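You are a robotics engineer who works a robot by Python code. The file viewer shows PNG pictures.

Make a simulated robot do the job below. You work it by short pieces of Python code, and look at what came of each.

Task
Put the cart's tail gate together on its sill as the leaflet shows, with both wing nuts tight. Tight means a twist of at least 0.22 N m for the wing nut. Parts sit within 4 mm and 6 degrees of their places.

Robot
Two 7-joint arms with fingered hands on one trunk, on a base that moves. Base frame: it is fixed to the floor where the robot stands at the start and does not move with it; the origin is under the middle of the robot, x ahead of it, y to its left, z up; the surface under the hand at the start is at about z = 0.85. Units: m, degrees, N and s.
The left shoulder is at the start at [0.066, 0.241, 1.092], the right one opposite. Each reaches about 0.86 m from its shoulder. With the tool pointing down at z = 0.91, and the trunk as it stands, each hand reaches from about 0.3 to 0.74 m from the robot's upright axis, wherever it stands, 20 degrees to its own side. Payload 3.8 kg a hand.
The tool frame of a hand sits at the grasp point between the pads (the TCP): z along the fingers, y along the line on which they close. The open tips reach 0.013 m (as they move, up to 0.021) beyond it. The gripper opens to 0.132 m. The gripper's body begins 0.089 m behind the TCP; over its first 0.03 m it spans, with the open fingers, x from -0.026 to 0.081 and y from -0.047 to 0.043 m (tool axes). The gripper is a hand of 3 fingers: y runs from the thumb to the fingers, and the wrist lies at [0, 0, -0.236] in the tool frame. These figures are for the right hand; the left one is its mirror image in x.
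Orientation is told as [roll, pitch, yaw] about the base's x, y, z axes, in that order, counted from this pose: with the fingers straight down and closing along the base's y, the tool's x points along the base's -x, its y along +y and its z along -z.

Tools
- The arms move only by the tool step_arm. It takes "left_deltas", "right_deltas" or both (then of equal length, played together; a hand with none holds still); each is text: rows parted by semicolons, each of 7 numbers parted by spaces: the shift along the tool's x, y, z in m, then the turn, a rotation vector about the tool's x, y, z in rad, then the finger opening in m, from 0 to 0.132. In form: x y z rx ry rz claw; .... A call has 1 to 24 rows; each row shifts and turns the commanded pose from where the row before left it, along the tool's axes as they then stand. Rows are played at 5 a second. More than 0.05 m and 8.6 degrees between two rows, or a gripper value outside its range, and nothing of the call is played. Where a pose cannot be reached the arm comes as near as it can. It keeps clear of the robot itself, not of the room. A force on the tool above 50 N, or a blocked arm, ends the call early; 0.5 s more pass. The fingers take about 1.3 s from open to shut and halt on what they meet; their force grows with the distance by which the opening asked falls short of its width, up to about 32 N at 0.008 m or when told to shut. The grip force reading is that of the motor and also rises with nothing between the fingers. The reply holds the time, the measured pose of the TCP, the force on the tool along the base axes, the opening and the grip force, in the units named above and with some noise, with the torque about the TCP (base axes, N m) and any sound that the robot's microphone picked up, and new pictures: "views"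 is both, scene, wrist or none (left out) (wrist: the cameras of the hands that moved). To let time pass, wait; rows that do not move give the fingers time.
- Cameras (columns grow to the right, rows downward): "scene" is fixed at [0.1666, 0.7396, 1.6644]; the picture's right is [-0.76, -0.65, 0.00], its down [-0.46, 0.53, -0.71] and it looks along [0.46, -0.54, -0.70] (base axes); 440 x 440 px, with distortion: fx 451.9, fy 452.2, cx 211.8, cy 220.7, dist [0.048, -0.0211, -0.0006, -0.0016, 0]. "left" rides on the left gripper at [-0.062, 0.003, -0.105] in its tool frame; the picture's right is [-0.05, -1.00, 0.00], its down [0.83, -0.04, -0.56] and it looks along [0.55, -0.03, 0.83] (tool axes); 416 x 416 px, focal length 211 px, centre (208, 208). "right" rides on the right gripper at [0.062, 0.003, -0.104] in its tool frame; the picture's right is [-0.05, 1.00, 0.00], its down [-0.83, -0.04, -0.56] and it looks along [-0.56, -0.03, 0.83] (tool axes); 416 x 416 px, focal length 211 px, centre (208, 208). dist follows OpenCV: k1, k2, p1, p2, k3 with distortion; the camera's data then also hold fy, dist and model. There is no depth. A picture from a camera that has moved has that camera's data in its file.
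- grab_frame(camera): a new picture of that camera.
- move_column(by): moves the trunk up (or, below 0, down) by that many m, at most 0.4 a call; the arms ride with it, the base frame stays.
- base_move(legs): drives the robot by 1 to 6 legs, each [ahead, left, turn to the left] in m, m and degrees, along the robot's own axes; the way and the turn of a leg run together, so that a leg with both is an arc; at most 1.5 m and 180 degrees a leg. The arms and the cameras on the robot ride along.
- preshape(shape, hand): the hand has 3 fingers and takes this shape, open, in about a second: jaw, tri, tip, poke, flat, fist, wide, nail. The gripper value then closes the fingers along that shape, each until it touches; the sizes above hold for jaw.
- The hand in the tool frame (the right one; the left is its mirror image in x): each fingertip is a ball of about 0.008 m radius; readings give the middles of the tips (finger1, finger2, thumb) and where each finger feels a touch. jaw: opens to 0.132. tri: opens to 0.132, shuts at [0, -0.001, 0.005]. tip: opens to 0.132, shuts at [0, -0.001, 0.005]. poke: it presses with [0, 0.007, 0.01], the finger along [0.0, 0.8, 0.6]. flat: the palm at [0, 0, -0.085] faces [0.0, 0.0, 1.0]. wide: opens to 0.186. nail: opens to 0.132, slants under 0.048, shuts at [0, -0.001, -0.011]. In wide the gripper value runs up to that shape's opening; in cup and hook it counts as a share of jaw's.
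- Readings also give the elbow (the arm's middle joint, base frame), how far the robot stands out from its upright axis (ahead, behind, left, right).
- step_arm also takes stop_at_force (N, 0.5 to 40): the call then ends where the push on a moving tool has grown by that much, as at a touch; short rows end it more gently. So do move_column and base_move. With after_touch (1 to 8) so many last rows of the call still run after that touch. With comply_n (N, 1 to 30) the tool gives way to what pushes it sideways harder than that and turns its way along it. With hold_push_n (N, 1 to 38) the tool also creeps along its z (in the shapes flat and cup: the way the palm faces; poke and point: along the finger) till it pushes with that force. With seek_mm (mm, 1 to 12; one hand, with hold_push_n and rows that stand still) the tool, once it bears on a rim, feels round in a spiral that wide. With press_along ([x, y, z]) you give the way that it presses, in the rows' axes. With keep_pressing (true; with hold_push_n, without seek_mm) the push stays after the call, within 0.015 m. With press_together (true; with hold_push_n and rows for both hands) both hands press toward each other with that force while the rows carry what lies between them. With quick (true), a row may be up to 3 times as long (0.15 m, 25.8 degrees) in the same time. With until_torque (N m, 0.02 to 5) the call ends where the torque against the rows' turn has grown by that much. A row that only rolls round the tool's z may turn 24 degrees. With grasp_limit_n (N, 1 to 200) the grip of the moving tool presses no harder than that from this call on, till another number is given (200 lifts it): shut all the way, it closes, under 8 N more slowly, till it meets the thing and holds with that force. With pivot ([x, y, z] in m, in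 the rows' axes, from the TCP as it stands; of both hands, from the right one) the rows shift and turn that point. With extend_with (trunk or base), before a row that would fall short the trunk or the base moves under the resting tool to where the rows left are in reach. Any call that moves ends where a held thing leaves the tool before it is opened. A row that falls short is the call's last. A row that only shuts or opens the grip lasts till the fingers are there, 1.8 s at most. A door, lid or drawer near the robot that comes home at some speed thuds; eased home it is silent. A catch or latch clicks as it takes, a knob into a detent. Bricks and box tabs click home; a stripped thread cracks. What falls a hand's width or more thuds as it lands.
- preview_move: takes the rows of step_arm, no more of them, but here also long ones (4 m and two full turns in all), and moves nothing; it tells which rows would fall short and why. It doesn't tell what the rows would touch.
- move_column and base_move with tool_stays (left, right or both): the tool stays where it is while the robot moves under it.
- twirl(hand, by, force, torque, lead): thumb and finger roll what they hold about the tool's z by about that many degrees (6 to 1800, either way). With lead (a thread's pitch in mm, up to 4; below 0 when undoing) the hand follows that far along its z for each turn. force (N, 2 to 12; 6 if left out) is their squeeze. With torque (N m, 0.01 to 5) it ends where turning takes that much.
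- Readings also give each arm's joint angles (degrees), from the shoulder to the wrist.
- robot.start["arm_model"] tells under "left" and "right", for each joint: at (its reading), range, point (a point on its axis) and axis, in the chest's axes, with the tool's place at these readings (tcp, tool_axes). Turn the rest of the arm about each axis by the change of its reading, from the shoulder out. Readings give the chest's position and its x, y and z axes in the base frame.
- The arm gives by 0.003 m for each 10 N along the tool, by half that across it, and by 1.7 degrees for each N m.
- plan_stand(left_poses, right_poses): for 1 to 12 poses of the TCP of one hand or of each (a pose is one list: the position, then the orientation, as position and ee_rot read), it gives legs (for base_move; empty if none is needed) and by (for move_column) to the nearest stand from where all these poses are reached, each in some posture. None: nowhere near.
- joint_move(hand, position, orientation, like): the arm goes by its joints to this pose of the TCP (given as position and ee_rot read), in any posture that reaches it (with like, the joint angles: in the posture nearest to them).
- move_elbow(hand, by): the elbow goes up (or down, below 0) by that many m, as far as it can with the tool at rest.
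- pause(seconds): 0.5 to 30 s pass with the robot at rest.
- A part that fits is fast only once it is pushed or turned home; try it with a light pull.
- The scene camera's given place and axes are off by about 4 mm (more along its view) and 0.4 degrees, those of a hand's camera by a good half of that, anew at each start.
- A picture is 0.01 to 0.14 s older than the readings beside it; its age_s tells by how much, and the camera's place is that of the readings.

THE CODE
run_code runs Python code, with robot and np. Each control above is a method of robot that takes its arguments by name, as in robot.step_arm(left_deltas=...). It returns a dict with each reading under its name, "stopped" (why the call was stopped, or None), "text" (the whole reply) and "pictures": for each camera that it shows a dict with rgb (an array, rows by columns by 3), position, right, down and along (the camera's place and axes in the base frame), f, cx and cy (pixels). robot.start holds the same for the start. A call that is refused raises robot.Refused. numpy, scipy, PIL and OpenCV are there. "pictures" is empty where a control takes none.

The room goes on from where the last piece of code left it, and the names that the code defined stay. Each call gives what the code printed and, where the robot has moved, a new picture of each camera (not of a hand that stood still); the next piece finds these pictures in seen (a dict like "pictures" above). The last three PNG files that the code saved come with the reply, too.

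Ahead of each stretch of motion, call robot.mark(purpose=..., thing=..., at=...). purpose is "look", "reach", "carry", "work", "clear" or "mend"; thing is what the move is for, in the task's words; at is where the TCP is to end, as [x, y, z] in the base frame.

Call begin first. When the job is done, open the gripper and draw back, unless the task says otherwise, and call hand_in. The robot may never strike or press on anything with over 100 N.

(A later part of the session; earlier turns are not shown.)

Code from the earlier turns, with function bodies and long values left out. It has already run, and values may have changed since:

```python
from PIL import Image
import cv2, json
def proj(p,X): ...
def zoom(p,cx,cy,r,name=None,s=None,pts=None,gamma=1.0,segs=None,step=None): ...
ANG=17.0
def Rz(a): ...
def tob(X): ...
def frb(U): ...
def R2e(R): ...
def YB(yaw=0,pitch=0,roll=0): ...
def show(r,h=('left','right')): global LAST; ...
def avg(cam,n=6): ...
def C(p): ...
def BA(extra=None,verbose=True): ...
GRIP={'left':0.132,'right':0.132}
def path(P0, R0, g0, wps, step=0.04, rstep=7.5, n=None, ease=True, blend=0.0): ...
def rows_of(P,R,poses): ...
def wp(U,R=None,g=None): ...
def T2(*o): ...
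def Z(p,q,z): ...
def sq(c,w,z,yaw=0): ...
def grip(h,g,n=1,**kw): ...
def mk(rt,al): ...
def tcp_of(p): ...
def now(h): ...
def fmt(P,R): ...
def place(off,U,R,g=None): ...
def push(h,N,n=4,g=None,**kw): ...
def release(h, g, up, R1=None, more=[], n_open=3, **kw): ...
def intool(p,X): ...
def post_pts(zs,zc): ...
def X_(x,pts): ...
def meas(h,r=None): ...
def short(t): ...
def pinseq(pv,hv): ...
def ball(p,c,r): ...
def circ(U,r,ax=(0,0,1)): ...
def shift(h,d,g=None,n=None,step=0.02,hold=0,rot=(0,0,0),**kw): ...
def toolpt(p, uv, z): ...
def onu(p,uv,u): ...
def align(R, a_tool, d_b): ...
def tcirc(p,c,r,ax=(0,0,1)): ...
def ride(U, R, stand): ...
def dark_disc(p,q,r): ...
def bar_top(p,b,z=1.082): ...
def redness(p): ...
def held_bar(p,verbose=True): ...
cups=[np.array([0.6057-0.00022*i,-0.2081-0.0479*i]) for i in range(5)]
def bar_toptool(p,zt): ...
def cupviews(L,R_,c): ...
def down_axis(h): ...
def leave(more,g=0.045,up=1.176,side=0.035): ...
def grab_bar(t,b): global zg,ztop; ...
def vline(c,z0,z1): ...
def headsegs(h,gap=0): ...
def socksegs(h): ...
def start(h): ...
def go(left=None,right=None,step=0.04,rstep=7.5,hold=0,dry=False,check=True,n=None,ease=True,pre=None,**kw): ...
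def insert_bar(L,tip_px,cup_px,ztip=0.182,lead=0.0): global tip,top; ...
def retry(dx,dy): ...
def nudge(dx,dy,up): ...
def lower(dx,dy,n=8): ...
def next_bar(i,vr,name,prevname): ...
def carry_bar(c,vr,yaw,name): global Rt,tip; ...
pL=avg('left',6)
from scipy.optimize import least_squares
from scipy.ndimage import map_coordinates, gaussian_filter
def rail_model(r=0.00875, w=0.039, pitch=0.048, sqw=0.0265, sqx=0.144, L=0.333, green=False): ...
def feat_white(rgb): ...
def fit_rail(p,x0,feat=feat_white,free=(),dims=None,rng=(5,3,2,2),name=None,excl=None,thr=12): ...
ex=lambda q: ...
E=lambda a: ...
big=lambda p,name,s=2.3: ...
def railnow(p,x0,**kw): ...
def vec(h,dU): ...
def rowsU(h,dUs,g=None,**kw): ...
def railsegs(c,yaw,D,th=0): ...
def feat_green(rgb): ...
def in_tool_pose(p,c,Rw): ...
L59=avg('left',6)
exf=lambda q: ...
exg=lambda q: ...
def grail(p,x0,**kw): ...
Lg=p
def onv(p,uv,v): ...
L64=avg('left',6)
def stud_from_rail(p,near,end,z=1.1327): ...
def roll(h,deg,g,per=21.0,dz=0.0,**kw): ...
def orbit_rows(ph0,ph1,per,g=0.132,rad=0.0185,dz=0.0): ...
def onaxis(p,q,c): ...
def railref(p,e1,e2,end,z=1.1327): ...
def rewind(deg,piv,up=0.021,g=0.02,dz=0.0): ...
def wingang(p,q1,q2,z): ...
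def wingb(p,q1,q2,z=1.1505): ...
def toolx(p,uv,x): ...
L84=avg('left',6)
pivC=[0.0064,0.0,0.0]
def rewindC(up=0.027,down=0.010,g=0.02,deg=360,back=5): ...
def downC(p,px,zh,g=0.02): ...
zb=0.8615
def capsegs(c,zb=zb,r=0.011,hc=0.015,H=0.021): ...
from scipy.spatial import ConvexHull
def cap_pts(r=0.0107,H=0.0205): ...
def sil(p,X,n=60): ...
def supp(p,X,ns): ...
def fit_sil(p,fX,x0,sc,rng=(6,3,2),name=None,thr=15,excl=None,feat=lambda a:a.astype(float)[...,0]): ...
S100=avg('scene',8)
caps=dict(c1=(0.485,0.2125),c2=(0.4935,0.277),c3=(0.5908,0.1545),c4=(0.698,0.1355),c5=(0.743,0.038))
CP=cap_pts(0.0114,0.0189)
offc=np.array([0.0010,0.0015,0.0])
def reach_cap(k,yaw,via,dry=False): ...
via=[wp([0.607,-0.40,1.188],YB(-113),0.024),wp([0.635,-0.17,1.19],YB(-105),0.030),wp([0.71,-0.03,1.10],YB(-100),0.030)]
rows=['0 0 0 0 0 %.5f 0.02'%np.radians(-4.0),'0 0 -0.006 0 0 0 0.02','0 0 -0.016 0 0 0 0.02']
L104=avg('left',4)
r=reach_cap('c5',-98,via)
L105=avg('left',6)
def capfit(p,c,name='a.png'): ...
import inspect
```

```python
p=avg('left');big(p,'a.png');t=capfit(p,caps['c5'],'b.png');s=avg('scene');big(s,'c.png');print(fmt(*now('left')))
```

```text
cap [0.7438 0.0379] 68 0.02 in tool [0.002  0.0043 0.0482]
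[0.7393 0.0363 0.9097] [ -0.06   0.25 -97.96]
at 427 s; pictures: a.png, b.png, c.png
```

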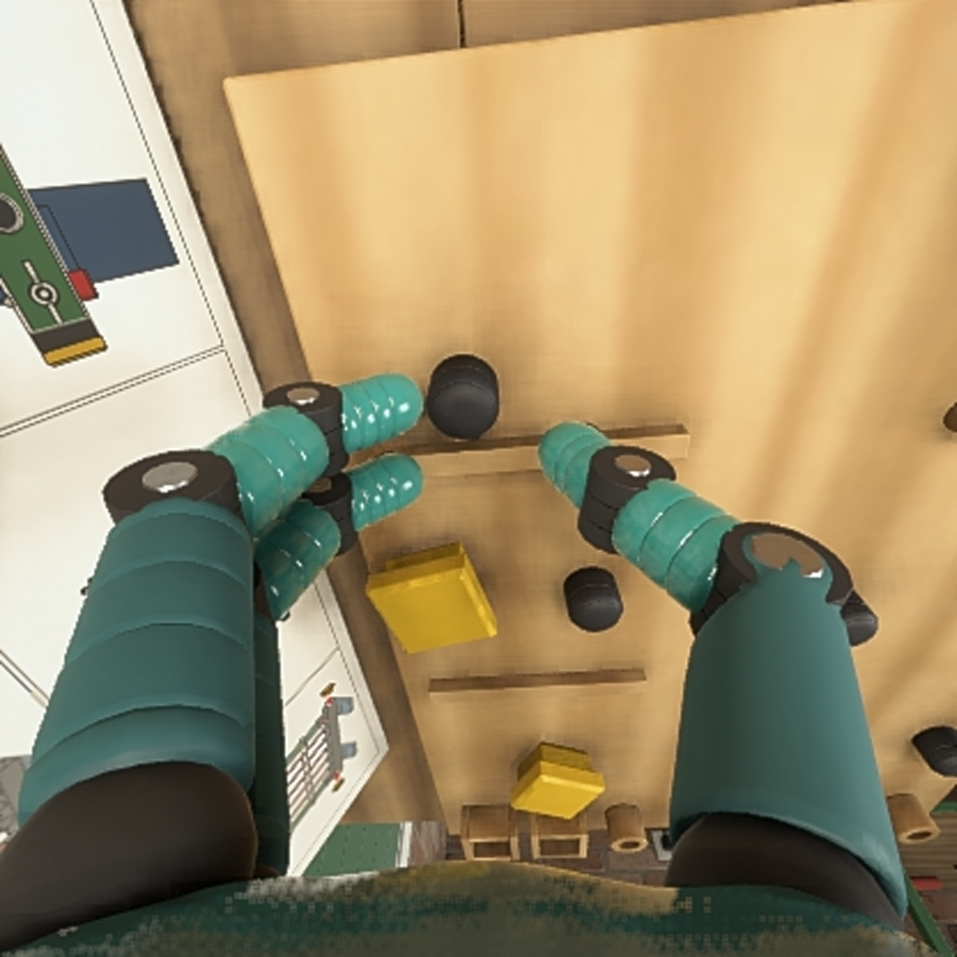

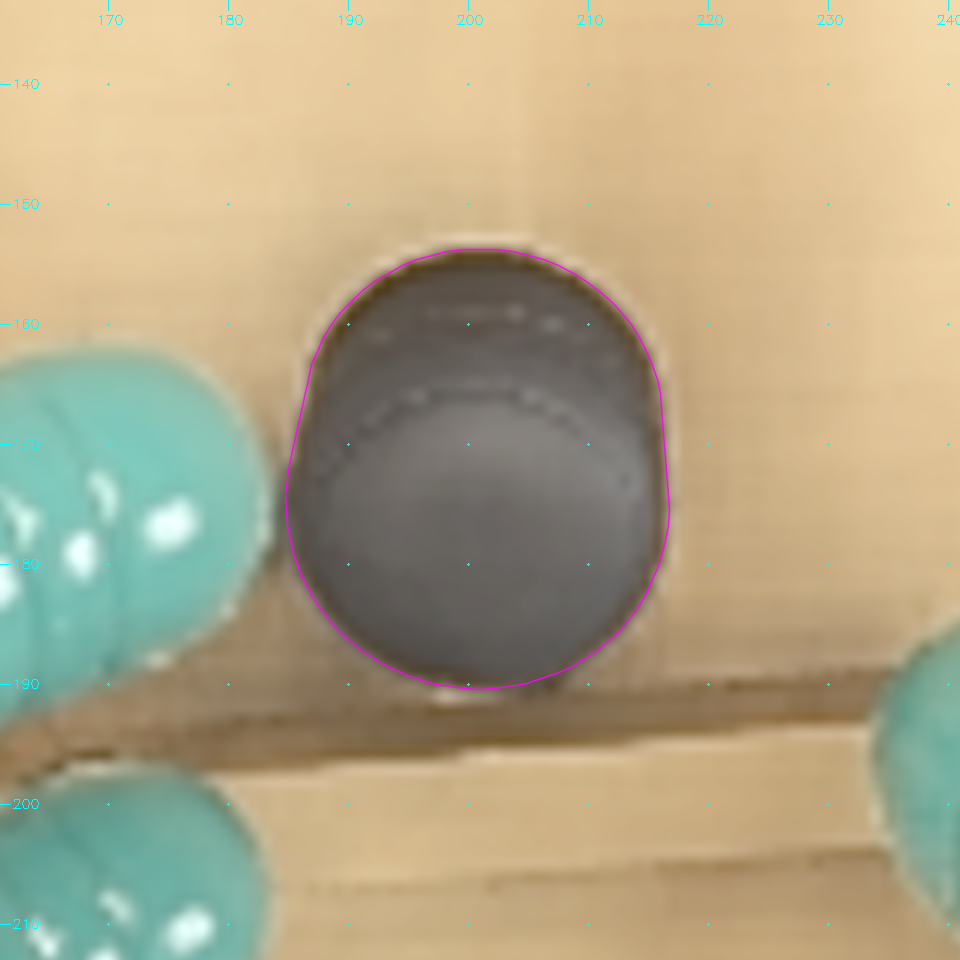

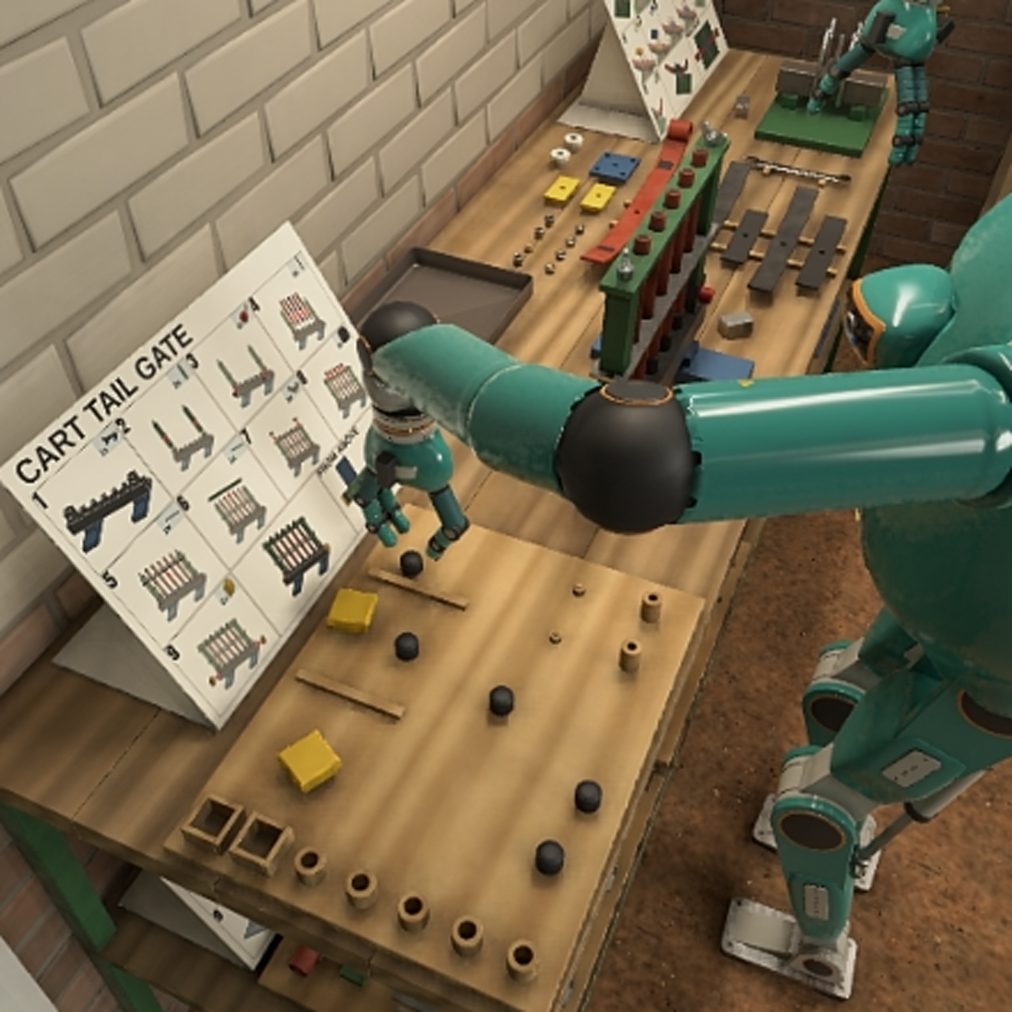

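```python
P,R=now('left');dz=tob(P)[2]-0.878
r=shift('left',[t[0]-offc[0],t[1]-offc[1],dz],n=3)
p=avg('left',3);t2=capfit(p,caps['c5'],'b.png');print(r['left_fingertips'])
```

```text
t=428.2 stopped=None base(b)=[ 0.2147 -0.25  ] hd=15.7
  left U [0.7408 0.0401 0.8757] rpy [ -0.1   0.2 -97.9] F [-0.8 -0.9  3.1] T [ 0.01 -0.01  0.03] w 0.0302 gf 0.1 q [  86   61  -92   80  -82   70 -152]
   > left_touch: [[-0.0125, 0.0215, 0.014], [0.0106, 0.0213, 0.0138], [-0.0025, -0.0268, 0.0145]]
   > left joints allow a turn about the tool's z of: [20.0, -330.0]
   now [0.7413 0.0397 0.8756] [ -0.04   0.17 -98.01]
cap [0.7427 0.0387] 61 0.18 in tool [-0.0009  0.0016  0.0141]
[[-0.0119, 0.0223, 0.0051], [0.012, 0.0219, 0.0053], [0.0006, -0.024, 0.0043]]
at 428 s; pictures: scene, left, b.png
```

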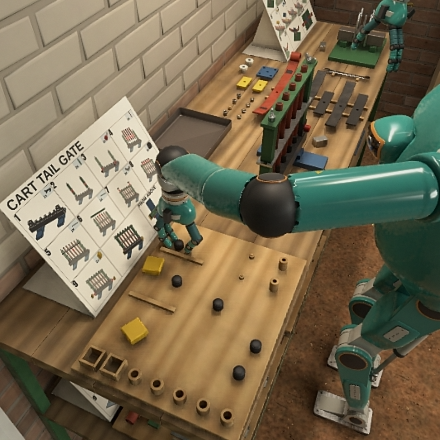

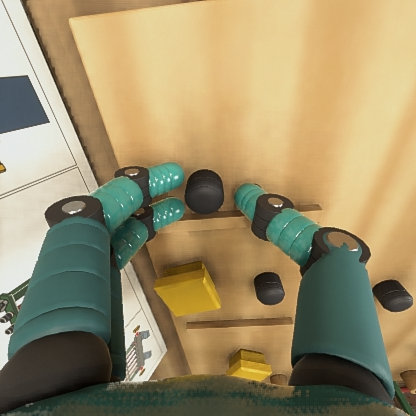

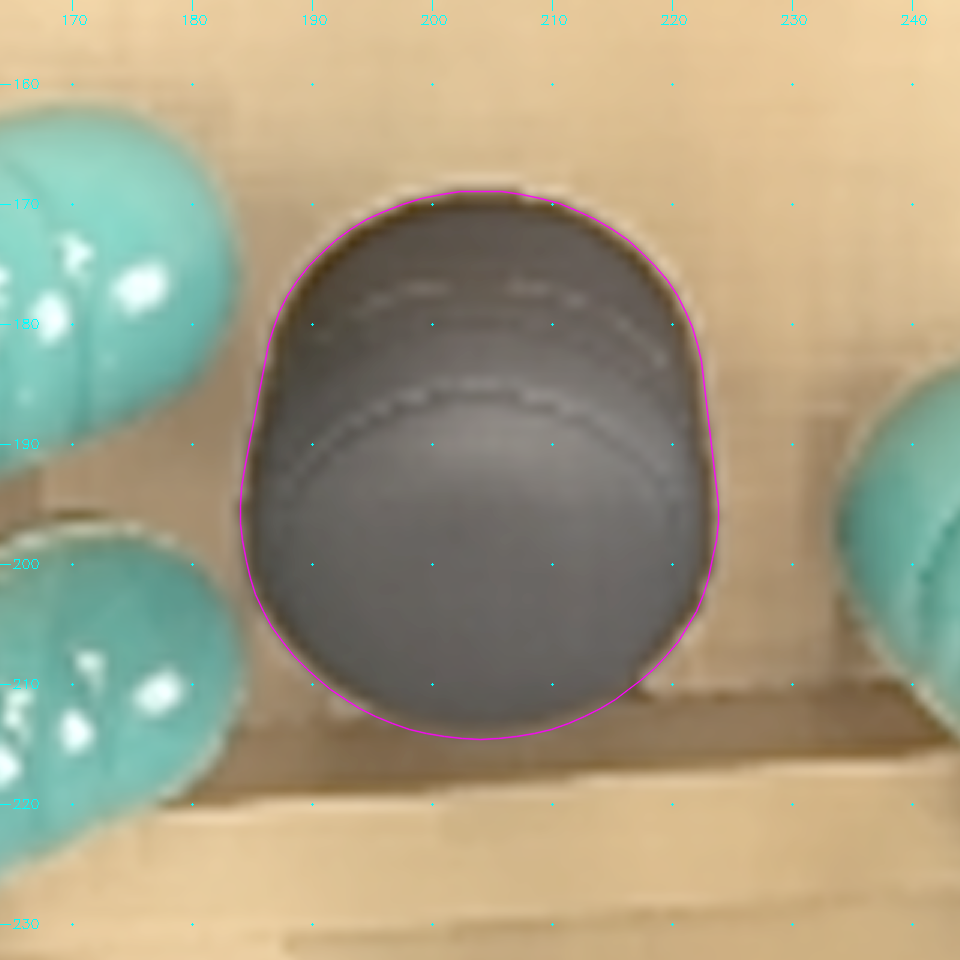

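```python
r=shift('left',[-0.001,0,-0.002],g=0.024,n=1)
r=grip('left',0.0,grasp_limit_n=14)
p=avg('left',4);zoom(p,205,195,55,'a.png',gamma=0.7);print(fmt(*now('left')))
```

```text
t=429.2 stopped=stopped in row 1 (left hand): the held thing left the tool; the commanded pose is now the measured one base(b)=[ 0.2147 -0.25  ] hd=15.7
  left U [0.7409 0.039  0.8768] rpy [ -0.1   0.3 -98. ] F [ 0.3  0.1 -1.6] T [ 0.03 -0.01  0.01] w 0.0221 gf 6.0 q [  86   61  -92   80  -82   70 -152]
   > left_touch: [[-0.0069, 0.0119, 0.0038], [0.0076, 0.0123, 0.004], [0.0014, -0.0089, 0.0029]]
   > left joints allow a turn about the tool's z of: [20.0, -340.0]
   > stopped in row 1 (left hand): the held thing left the tool; the commanded pose is now the measured one
   now [0.7426 0.0379 0.8768] [ -0.09   0.21 -97.95]
t=430.9 stopped=None base(b)=[ 0.2147 -0.25  ] hd=15.7
  left U [0.7431 0.039  0.8895] rpy [  0.2   0.5 -97.9] F [-0.6  0.3 -0.7] T [-0.01 -0.03 -0.02] w 0.017 gf 14.4 q [  87   62  -92   81  -82   71 -151]
   > left_mean force: [-0.18, -0.17, 0.14]
   > left_touch: [[-0.0077, 0.0115, 0.0043], [0.0076, 0.011, 0.0038], [0.0001, -0.0077, 0.003]]
   > right_mean force: [-0.06, -0.18, 0.11]
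   > left joints allow a turn about the tool's z of: [20.0, -340.0]
   tips [[-0.0125, 0.0154, 0.0042], [0.0123, 0.0155, 0.0053], [-0.0002, -0.0143, 0.0031]]
[0.7433 0.0384 0.8892] [  0.37   0.41 -97.99]
at 431 s; pictures: scene, left, a.png
```

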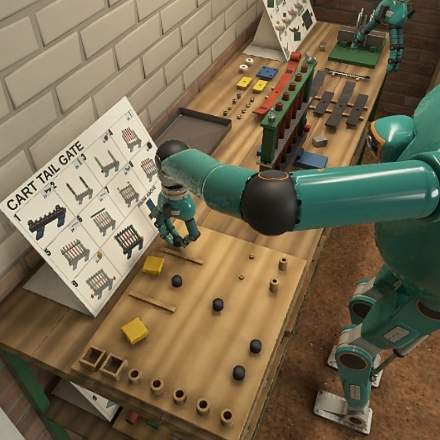

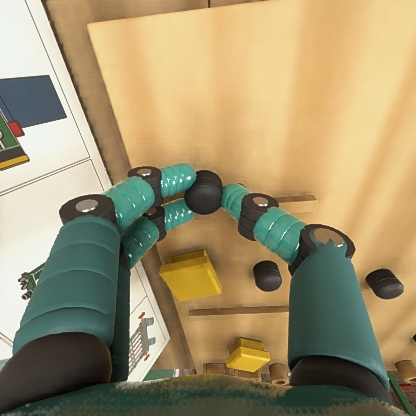

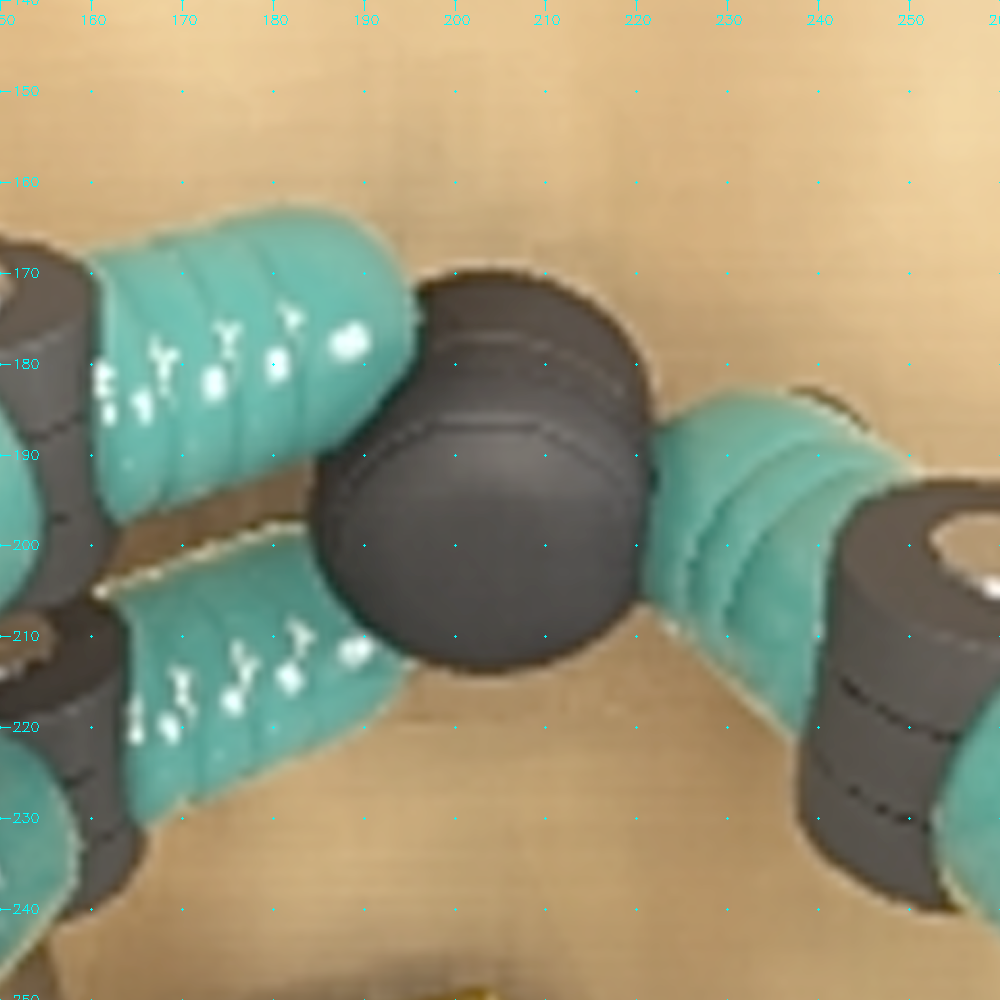

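```python
def capin(p,name=None,z0=0.0155):
    # pose of the held cap in the tool frame (upright), from the free parts of its outline
    P,R=tcp_of(p)
    fX=lambda x:P+(np.c_[CP[:,0]+x[0],CP[:,1]+x[1],x[2]-CP[:,2]])@R.T
    def excl(q):
        c=q.mean(0);a=np.degrees(np.arctan2(-(q[:,1]-c[1]),q[:,0]-c[0]))
        return ~(((a>35)&(a<105))|((a<-25)&(a>-110)))
    F=lambda a:a.astype(float)[...,0]
    x,n,e=fit_sil(p,lambda x:fX([x[0],x[1],z0]),[0,0.002],[1e-3]*2,rng=(6,3,2),name=name,thr=25,excl=excl)
    print('held cap',x.round(4),n,e);return np.array([x[0],x[1],z0])
oc=capin(p,'b.png')
b=cups[0]
W=[wp([0.735,0.035,0.96],YB(-97),0),wp([0.68,-0.02,1.13],YB(-94),0),wp([0.63,-0.11,1.215],YB(-91),0),place(oc,[b[0],b[1]+0.010,1.172],YB(-90),0)]
go(left=W,step=0.047,dry=True);
```

```text
held cap [0.0001 0.0018] 32 0.24
12 rows; preview: every row is in reach
at 431 s; pictures: scene, b.png
```

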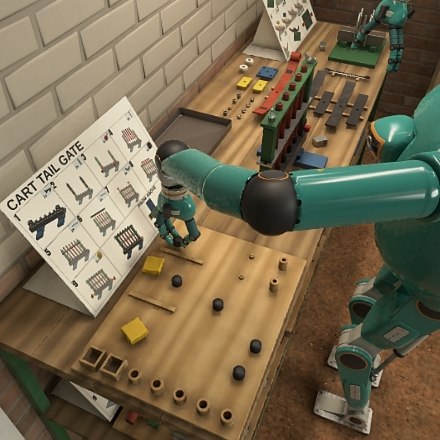

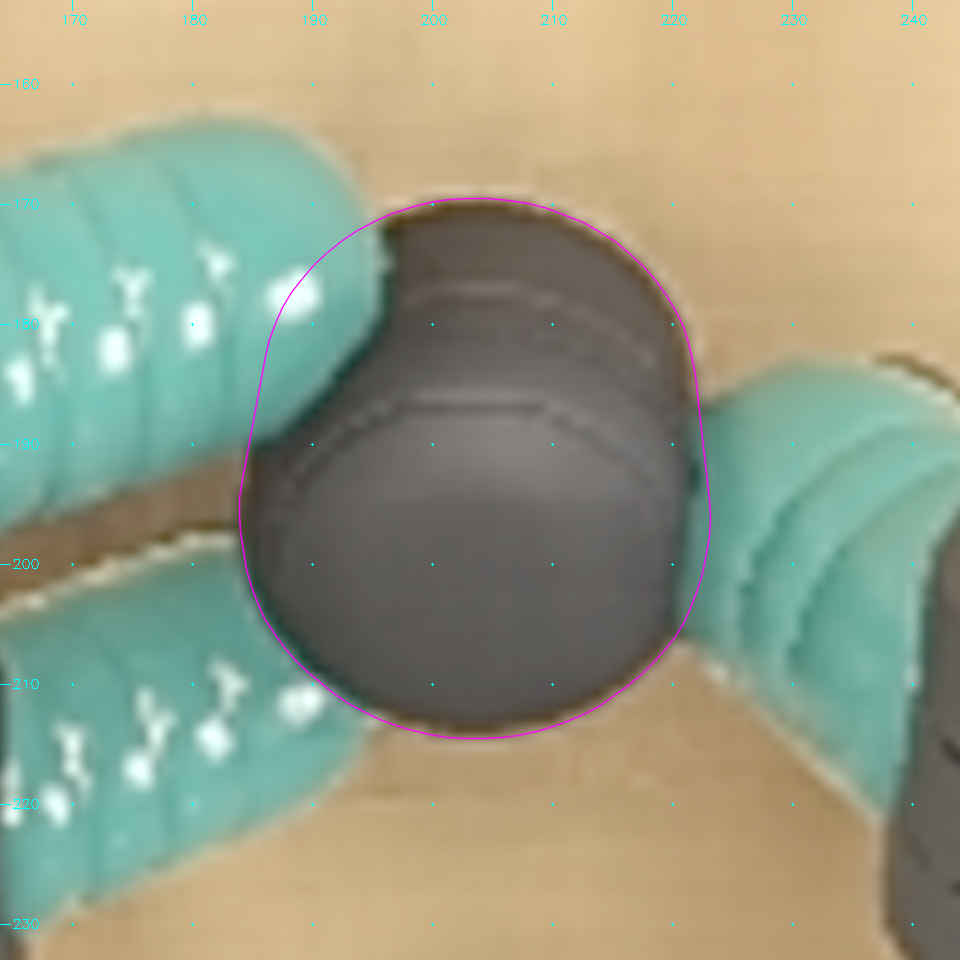

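```python
robot.mark(purpose='carry',thing='black cap onto bar 1',at=[float(a) for a in frb([b[0],b[1],1.152])])
r=go(left=W,step=0.047)
p=avg('left',4);big(p,'a.png')
segs=[circ([*c,1.1485],0.008) for c in cups] if False else None
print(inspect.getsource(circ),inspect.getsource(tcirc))
```

```text
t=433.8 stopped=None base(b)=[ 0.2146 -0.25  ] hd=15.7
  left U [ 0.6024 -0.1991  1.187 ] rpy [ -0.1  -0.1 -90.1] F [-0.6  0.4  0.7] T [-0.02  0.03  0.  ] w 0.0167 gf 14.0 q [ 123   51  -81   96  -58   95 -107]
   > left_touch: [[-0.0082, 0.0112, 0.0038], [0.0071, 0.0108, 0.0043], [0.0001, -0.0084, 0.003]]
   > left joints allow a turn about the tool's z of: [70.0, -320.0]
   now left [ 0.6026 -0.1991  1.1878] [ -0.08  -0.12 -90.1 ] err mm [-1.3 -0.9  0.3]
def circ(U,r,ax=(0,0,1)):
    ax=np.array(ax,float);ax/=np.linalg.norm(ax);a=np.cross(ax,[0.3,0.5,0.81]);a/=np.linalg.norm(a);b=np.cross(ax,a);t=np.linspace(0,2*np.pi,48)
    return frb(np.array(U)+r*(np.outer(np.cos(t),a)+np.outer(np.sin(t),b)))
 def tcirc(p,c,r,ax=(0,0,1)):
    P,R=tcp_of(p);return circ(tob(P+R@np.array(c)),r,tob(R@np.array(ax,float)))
at 434 s; pictures: scene, left, a.png
```

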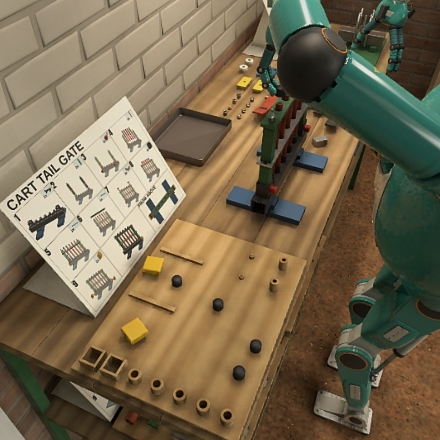

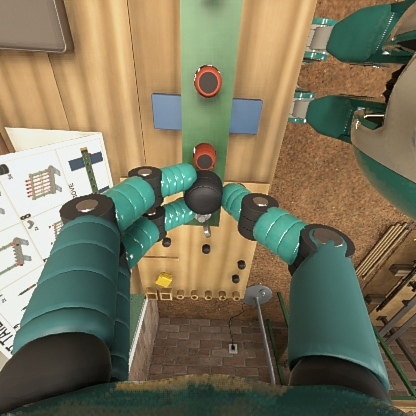

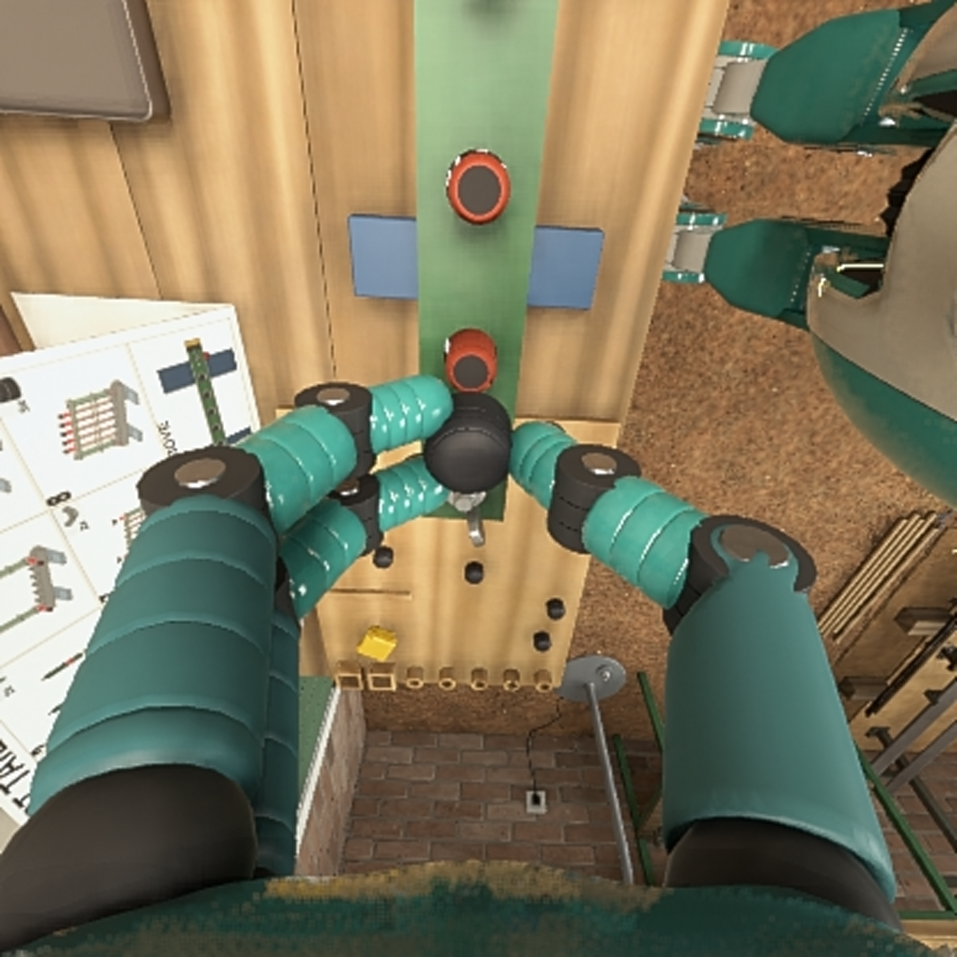

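```python
def barfit(p,c,zt=1.1485):
    t=np.linspace(0,2*np.pi,72,endpoint=False);O=np.c_[np.cos(t),np.sin(t),0*t]
    # dark centre disc: red channel minus green is low inside, high outside
    ft=lambda a:a.astype(float)[...,0]
    x,n,e=fit_sil(p,lambda x:frb(O*x[2]+[x[0],x[1],zt]),[c[0],c[1],0.0055],[1e-3]*3,rng=(4,2,1.5),thr=15,feat=ft)
    tt=intool(p,[x[0],x[1],zt]);print('bar',x.round(4),n,e,'in tool',tt.round(4));return x,tt
x1,t1=barfit(p,cups[0]);x2,t2=barfit(p,cups[1])
zoom(C(p),205,150,80,'a.png',segs=[circ([x1[0],x1[1],1.1485],x1[2]),circ([x2[0],x2[1],1.1485],x2[2]),circ([x1[0],x1[1],1.1327],0.008),circ([x2[0],x2[1],1.1327],0.008)],gamma=0.8)
oc=capin(p,'b.png')
```

```text
bar [ 0.6048 -0.2063  0.0053] 72 0.02 in tool [-0.0071  0.0022  0.0393]
bar [ 0.6046 -0.2543  0.0054] 72 0.01 in tool [-0.0551  0.0021  0.0394]
held cap [0.0001 0.0019] 26 0.17
at 434 s; pictures: a.png, b.png
```

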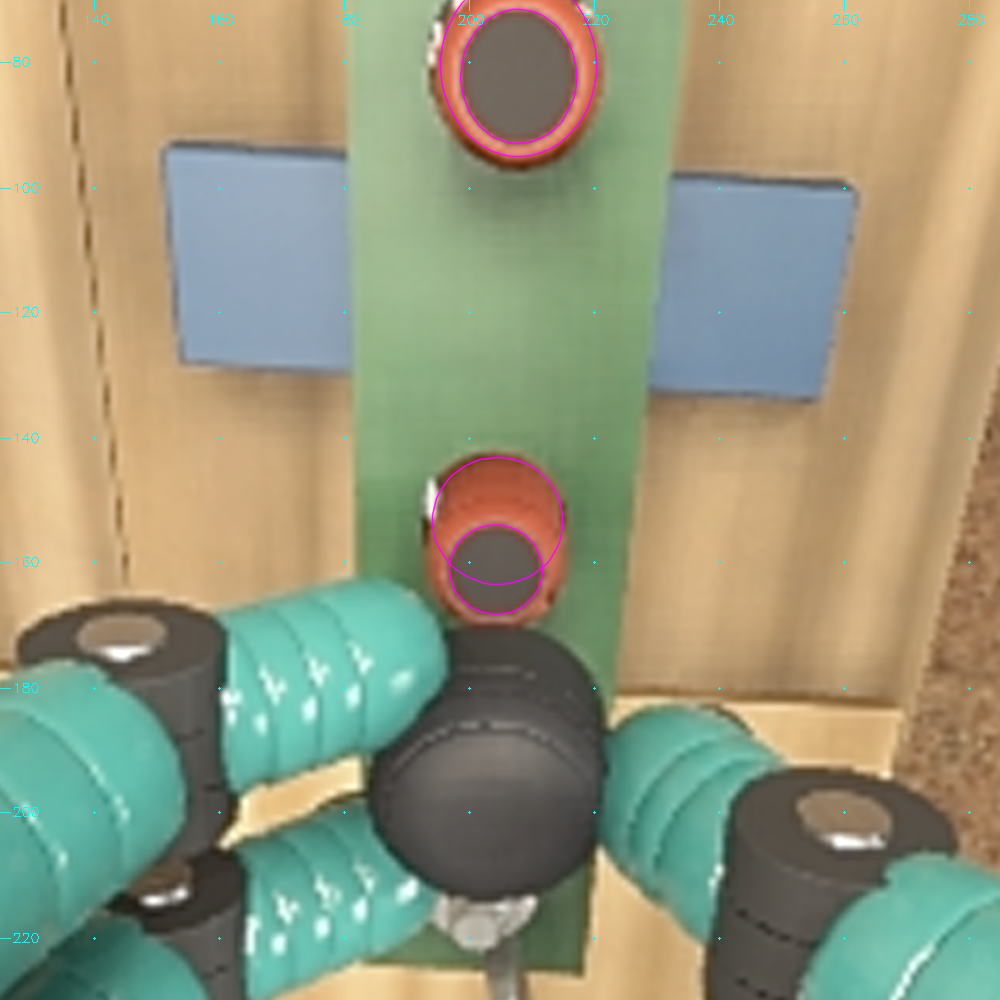

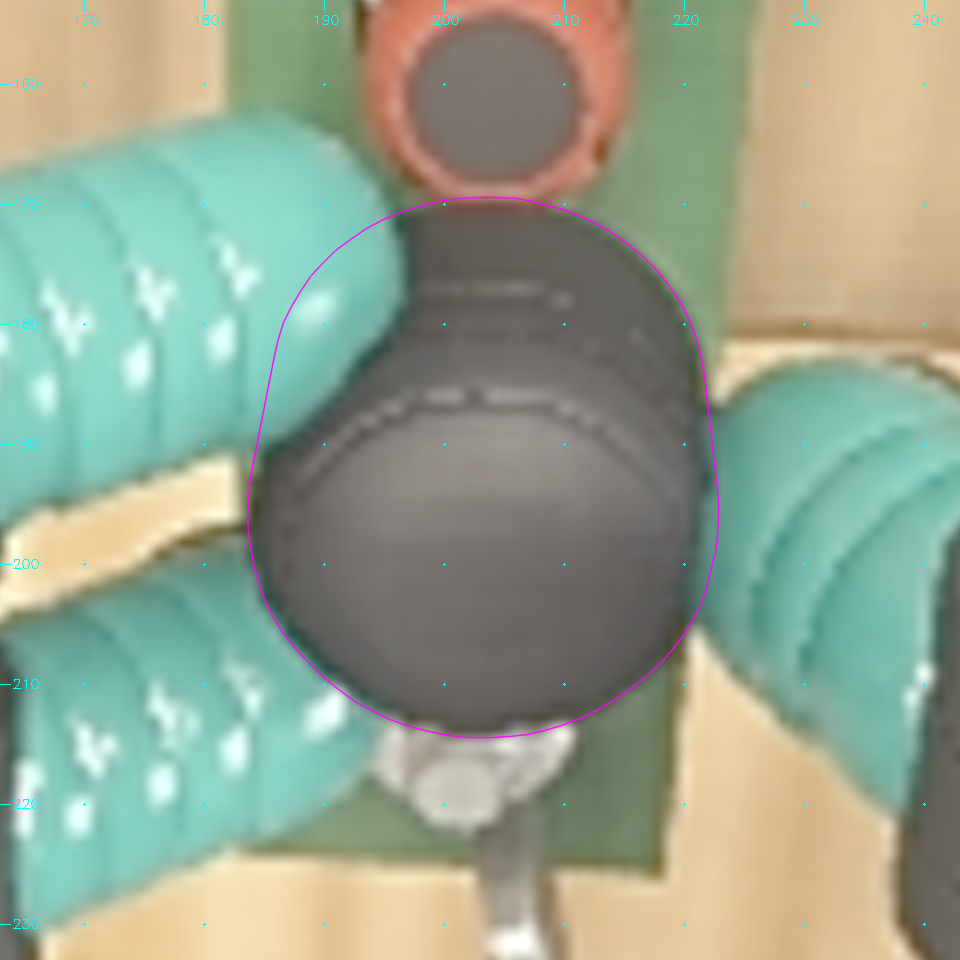

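```python
d=t1-oc;r=shift('left',[d[0],d[1],d[2]-0.005],n=2)
p=avg('left',4);x2,t2=barfit(p,cups[1]);P,R=tcp_of(p)
pitch=np.array([*(cups[0]-cups[1]),0]);t1=t2+R.T@frb(pitch);print('bar1-cap',(t1-oc).round(4))
zoom(C(p),205,150,80,'a.png',segs=[circ([x2[0],x2[1],1.1485],x2[2]),circ([x2[0]+pitch[0],x2[1]+pitch[1],1.1327],0.008)],gamma=0.8);
```

```text
t=435.4 stopped=None base(b)=[ 0.2147 -0.25  ] hd=15.7
  left U [ 0.6046 -0.2046  1.1642] rpy [ -0.1  -0.4 -90.2] F [-0.5  0.1 -0.5] T [ 0.01 -0.01 -0.02] w 0.0167 gf 14.0 q [ 121   50  -81   98  -60   92 -106]
   > left_touch: [[-0.0078, 0.0116, 0.004], [0.0068, 0.0112, 0.0037], [0.0002, -0.0073, 0.0029]]
   > left joints allow a turn about the tool's z of: [70.0, -320.0]
   now [ 0.6049 -0.2054  1.1636] [ -0.04  -0.32 -90.17]
bar [ 0.605  -0.254   0.0054] 72 0.03 in tool [-0.0486  0.0002  0.0153]
bar1-cap [-0.0007 -0.0017 -0.0004]
at 435 s; pictures: scene, left, a.png
```

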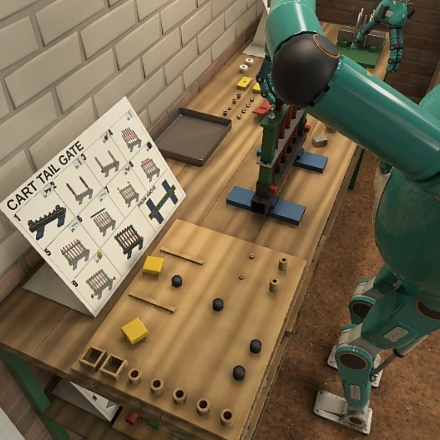

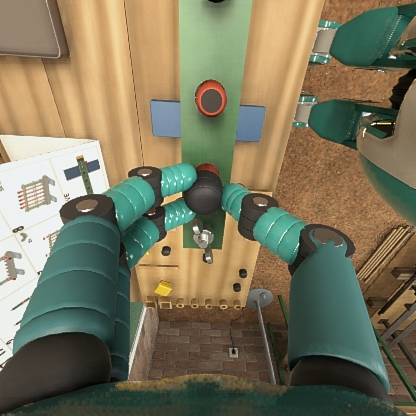

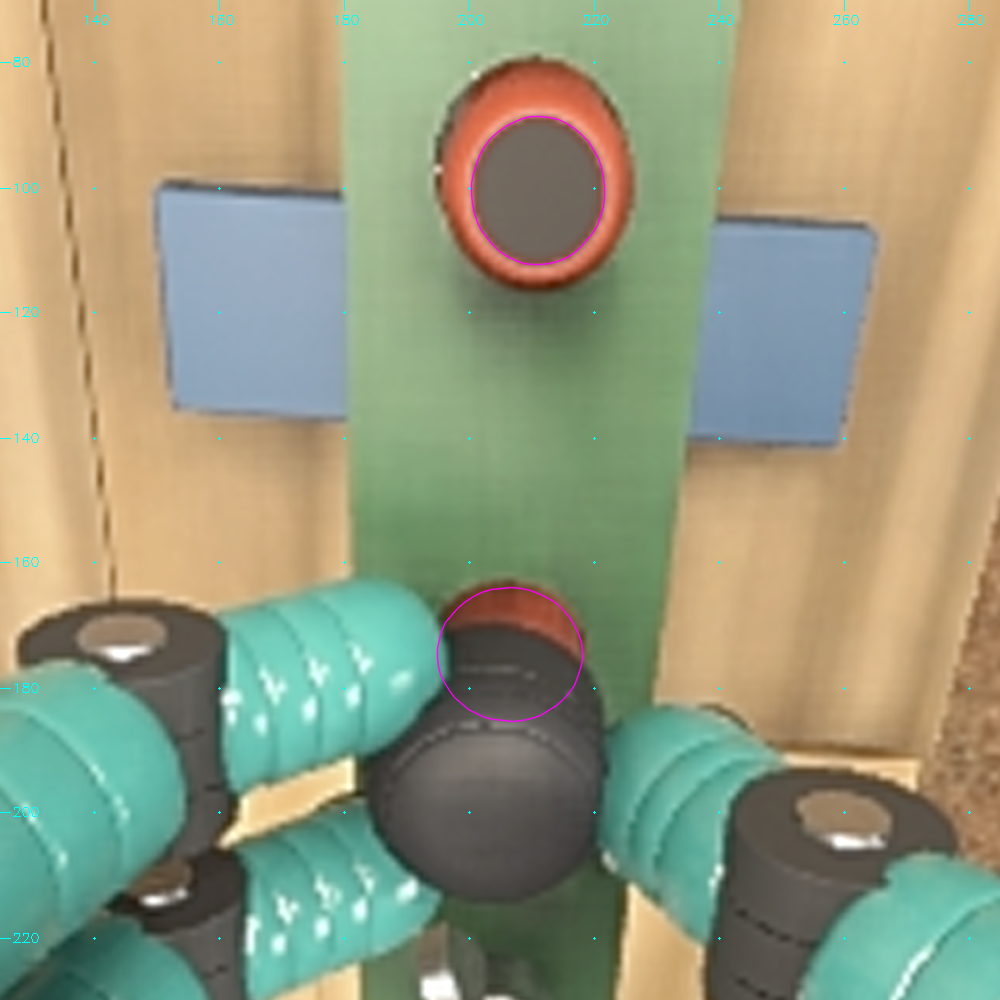

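```python
robot.mark(purpose='work',thing='push black cap onto bar 1',at=[float(a) for a in frb([b[0],b[1],1.152])])
r=shift('left',[-0.0006,-0.0015,0.0005],n=1,grasp_limit_n=28)
r=push('left',12,n=3);print(r['text'])
```

```text
t=436.1 stopped=None base(b)=[ 0.2147 -0.25  ] hd=15.7
  left U [ 0.6044 -0.2045  1.1643] rpy [ -0.1  -0.3 -90.2] F [ 0.1  0.2 -0.3] T [-0.03 -0.    0.01] w 0.016 gf 27.8 q [ 121   50  -81   98  -60   92 -106]
   > left_touch: [[-0.0088, 0.0114, 0.0039], [0.008, 0.0106, 0.0038], [0.0001, -0.0075, 0.0034]]
   > left joints allow a turn about the tool's z of: [70.0, -320.0]
   now [ 0.6047 -0.2053  1.1636] [ -0.04  -0.3  -90.17]
t=437.0 stopped=None base(b)=[ 0.2147 -0.25  ] hd=15.7
  left U [ 0.6035 -0.2056  1.1519] rpy [  0.2  -0.3 -90.2] F [ 0.5 -0.6  7.2] T [-0.01 -0.06 -0.01] w 0.0172 gf 28.2 q [ 120   50  -81   99  -61   91 -105]
   > left_mean force: [-0.38, -0.11, 1.65]
   > left_touch: [[-0.0091, 0.0108, 0.0044], [0.0077, 0.011, 0.0041], [0.0, -0.0083, 0.0026]]
   > right_mean force: [-0.38, 0.28, -0.06]
   > left joints allow a turn about the tool's z of: [70.0, -310.0]
   > heard: snap
   now [ 0.6039 -0.2059  1.1508] [  0.14  -0.37 -90.23]
time_s: 437.0
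left_position: [0.6373, -0.0202, 1.1519]
left_ee_rot: [0.2, -0.3, -73.2]
left_ft_force: [0.6, -0.4, 7.2]
left_mean force: [-0.38, -0.11, 1.65]
left_ft_torque: [0.01, -0.06, -0.01]
left_gripper_width: 0.0172
left_grip_force: 28.2
left_shape: jaw
left_fingertips: [[-0.0125, 0.0143, 0.0037], [0.012, 0.0136, 0.0032], [-0.0001, -0.0129, 0.0027]]
left_touch: [[-0.0091, 0.0108, 0.0044], [0.0077, 0.011, 0.0041], [0.0, -0.0083, 0.0026]]
left_joint angles: [120.1, 50.1, -81.3, 99.1, -60.7, 90.6, -104.8]
left_elbow: [0.4595, 0.2185, 1.3656]
right_position: [0.6414, -0.4904, 1.0856]
right_ee_rot: [-1.6, -11.6, 72.8]
right_ft_force: [-0.8, -0.5, -0.1]
right_mean force: [-0.38, 0.28, -0.06]
right_ft_torque: [0.04, 0.0, -0.03]
right_gripper_width: 0.1293
right_grip_force: 0.1
right_shape: jaw
right_fingertips: [[0.0117, 0.0745, 0.005], [-0.0119, 0.0739, 0.0044], [0.0005, -0.0751, 0.0036]]
right_joint angles: [-13.3, 88.6, 46.6, 125.3, 109.5, -101.4, -111.7]
right_elbow: [0.4263, -0.7214, 1.1981]
left joints allow a turn about the tool's z of: [70.0, -310.0]
trunk travel left (down, up): [-0.483, -0.002]
robot x, y, heading: [0.2784, -0.1763, 15.7]
stands out: [0.447, 0.28, 0.397, 0.633]
chest position: [0.2562, -0.1832, 1.1853]
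chest axes: [[0.957, 0.2698, -0.1067], [-0.2714, 0.9625, 0.0], [0.1027, 0.0289, 0.9943]]
heard: snap
at 437 s; pictures: scene, left
```

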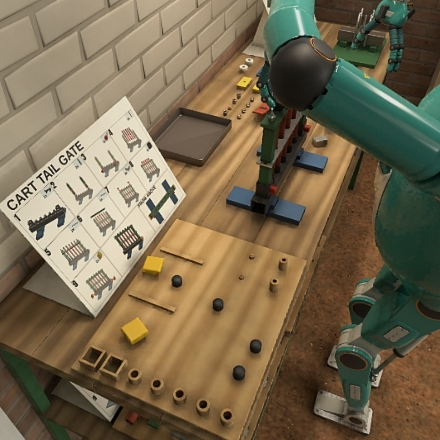

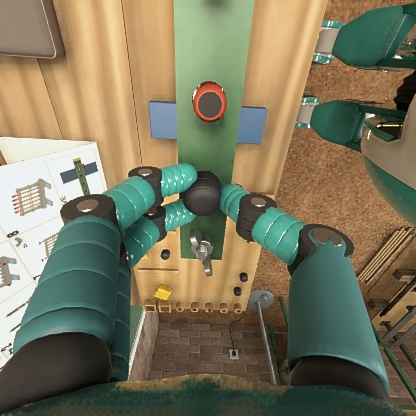

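```python
r=push('left',20,n=4)
p=avg('left',4);x2,t2=barfit(p,cups[1]);oc2=capin(p,'b.png');q=avg('right',4);big(q,'a.png')
```

```text
t=437.9 stopped=None base(b)=[ 0.2147 -0.25  ] hd=15.7
  left U [ 0.6048 -0.2053  1.1493] rpy [  0.4  -0.5 -90.2] F [-0.4 -0.5 19.2] T [ 0.   -0.09  0.  ] w 0.0175 gf 27.9 q [ 120   50  -81   99  -61   90 -105]
   > left_mean force: [-0.1, -0.03, 15.75]
   > left_touch: [[-0.0087, 0.0109, 0.0036], [0.009, 0.0106, 0.0023], [0.0009, -0.0083, 0.0014]]
   > right_mean force: [0.46, 0.19, 0.16]
   > left joints allow a turn about the tool's z of: [70.0, -310.0]
   now [ 0.6046 -0.2069  1.1503] [  0.57  -0.71 -90.23]
bar [ 0.6049 -0.2541  0.0054] 72 0.04 in tool [-0.0472  0.0004  0.0024]
held cap [0.0016 0.0021] 8 0.0
at 438 s; pictures: scene, b.png, a.png
```

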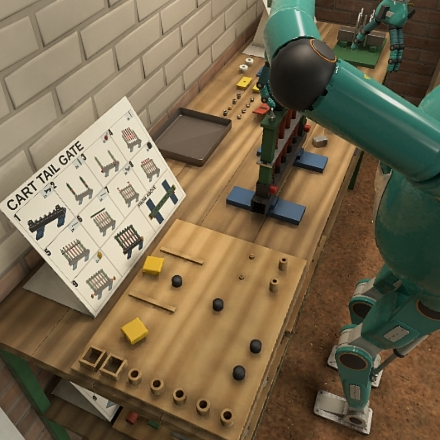

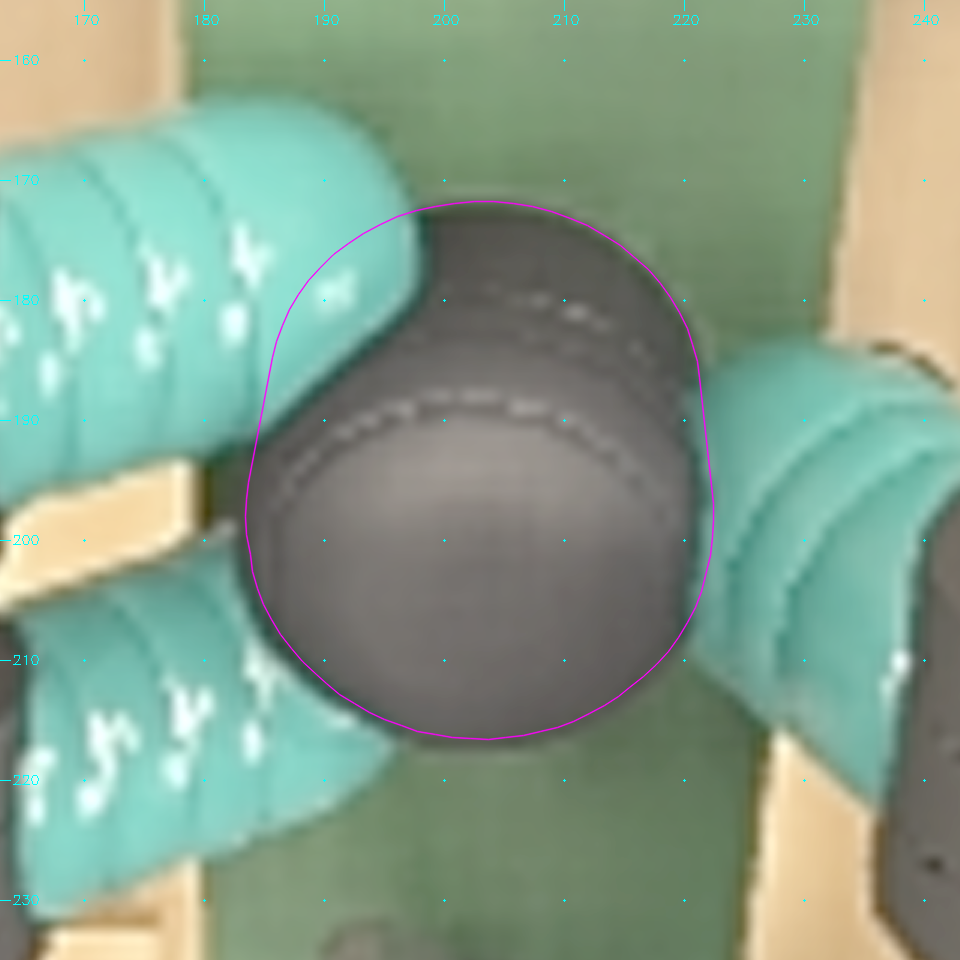

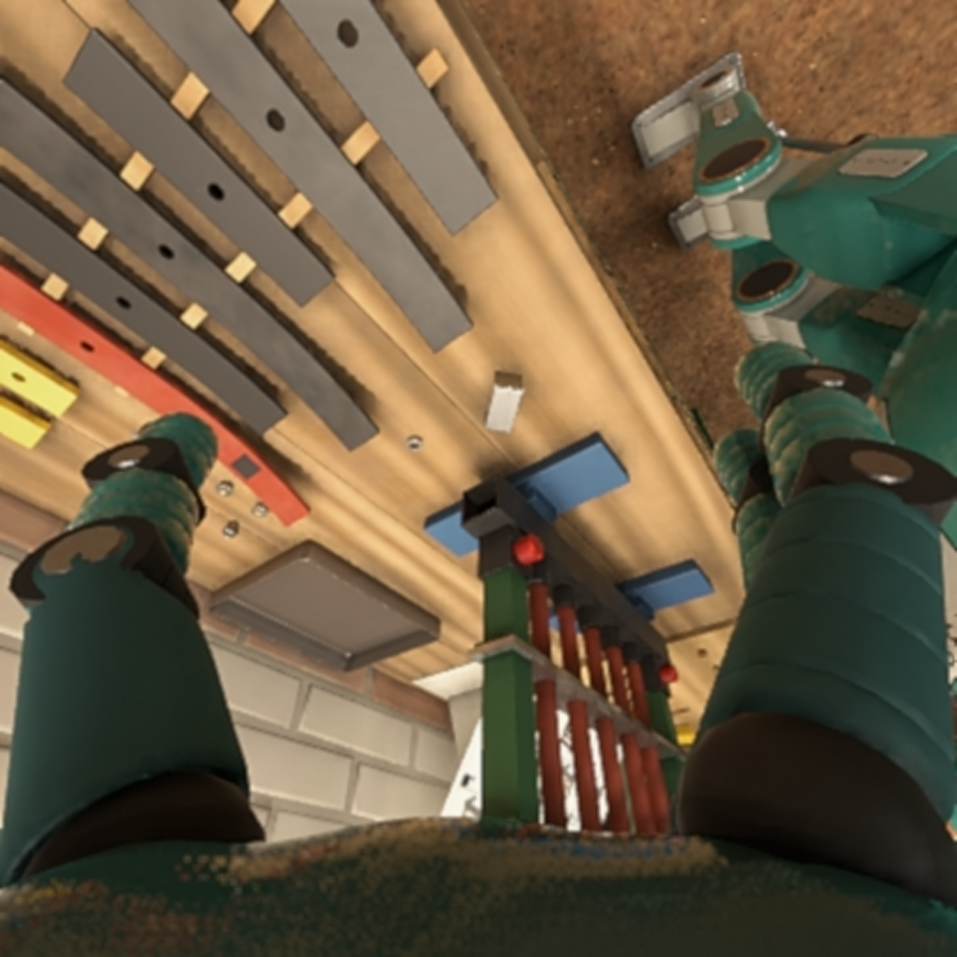

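```python
robot.mark(purpose='clear',thing='black cap on bar 1',at=[float(a) for a in frb([0.605,-0.2,1.19])])
r=grip('left',0.030);print(fmt(*now('left')))
P,R=now('left');U=tob(P)
via=[wp([U[0],U[1],1.19],YB(-90),0.03),wp([0.62,-0.15,1.215],YB(-85),0.03),wp([0.66,0.0,1.15],YB(-72),0.03)]
reach_cap('c4',-60,via,dry=True)
robot.mark(purpose='reach',thing='second black cap',at=[float(a) for a in frb([*caps['c4'],0.878])])
r=reach_cap('c4',-60,via)
p=avg('left',4);big(p,'a.png');t=capfit(p,caps['c4'],'b.png');s=avg('scene');zoom(s,280,90,40,'c.png',gamma=0.7);
```

```text
t=441.0 stopped=None base(b)=[ 0.2147 -0.25  ] hd=15.7
  left U [ 0.6018 -0.207   1.1609] rpy [  0.3  -0.1 -90.2] F [ 0.2  0.8 -0.4] T [ 0.03 -0.01 -0.01] w 0.0301 gf 0.0 q [ 121   50  -80   99  -60   92 -104]
   > left_mean force: [-0.21, -0.17, 0.02]
   > right_mean force: [-0.02, -0.09, 0.14]
   > left joints allow a turn about the tool's z of: [70.0, -320.0]
   tips [[-0.0121, 0.0223, 0.0049], [0.0118, 0.0236, 0.0048], [-0.0003, -0.0241, 0.004]]
[ 0.6013 -0.2083  1.1607] [  0.34  -0.21 -90.1 ]
13 rows; preview: every row is in reach
t=444.9 stopped=None base(b)=[ 0.2147 -0.25  ] hd=15.7
  left U [0.6934 0.1374 0.8847] rpy [ -0.    0.1 -60. ] F [-0.1 -0.9  0.1] T [-0.02 -0.04 -0.03] w 0.0301 gf 0.2 q [  85   77  -96   88  -80   66 -122]
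   > left joints allow a turn about the tool's z of: [50.0, -300.0]
   now left [0.6939 0.1367 0.8853] [ -0.08   0.18 -59.88] err mm [ -3.3   2.8 -19.7]
cap [0.6974 0.1356] 69 0.24 in tool [-0.0028  0.0025  0.0238]
at 445 s; pictures: scene, right, left, a.png, b.png, c.png
```

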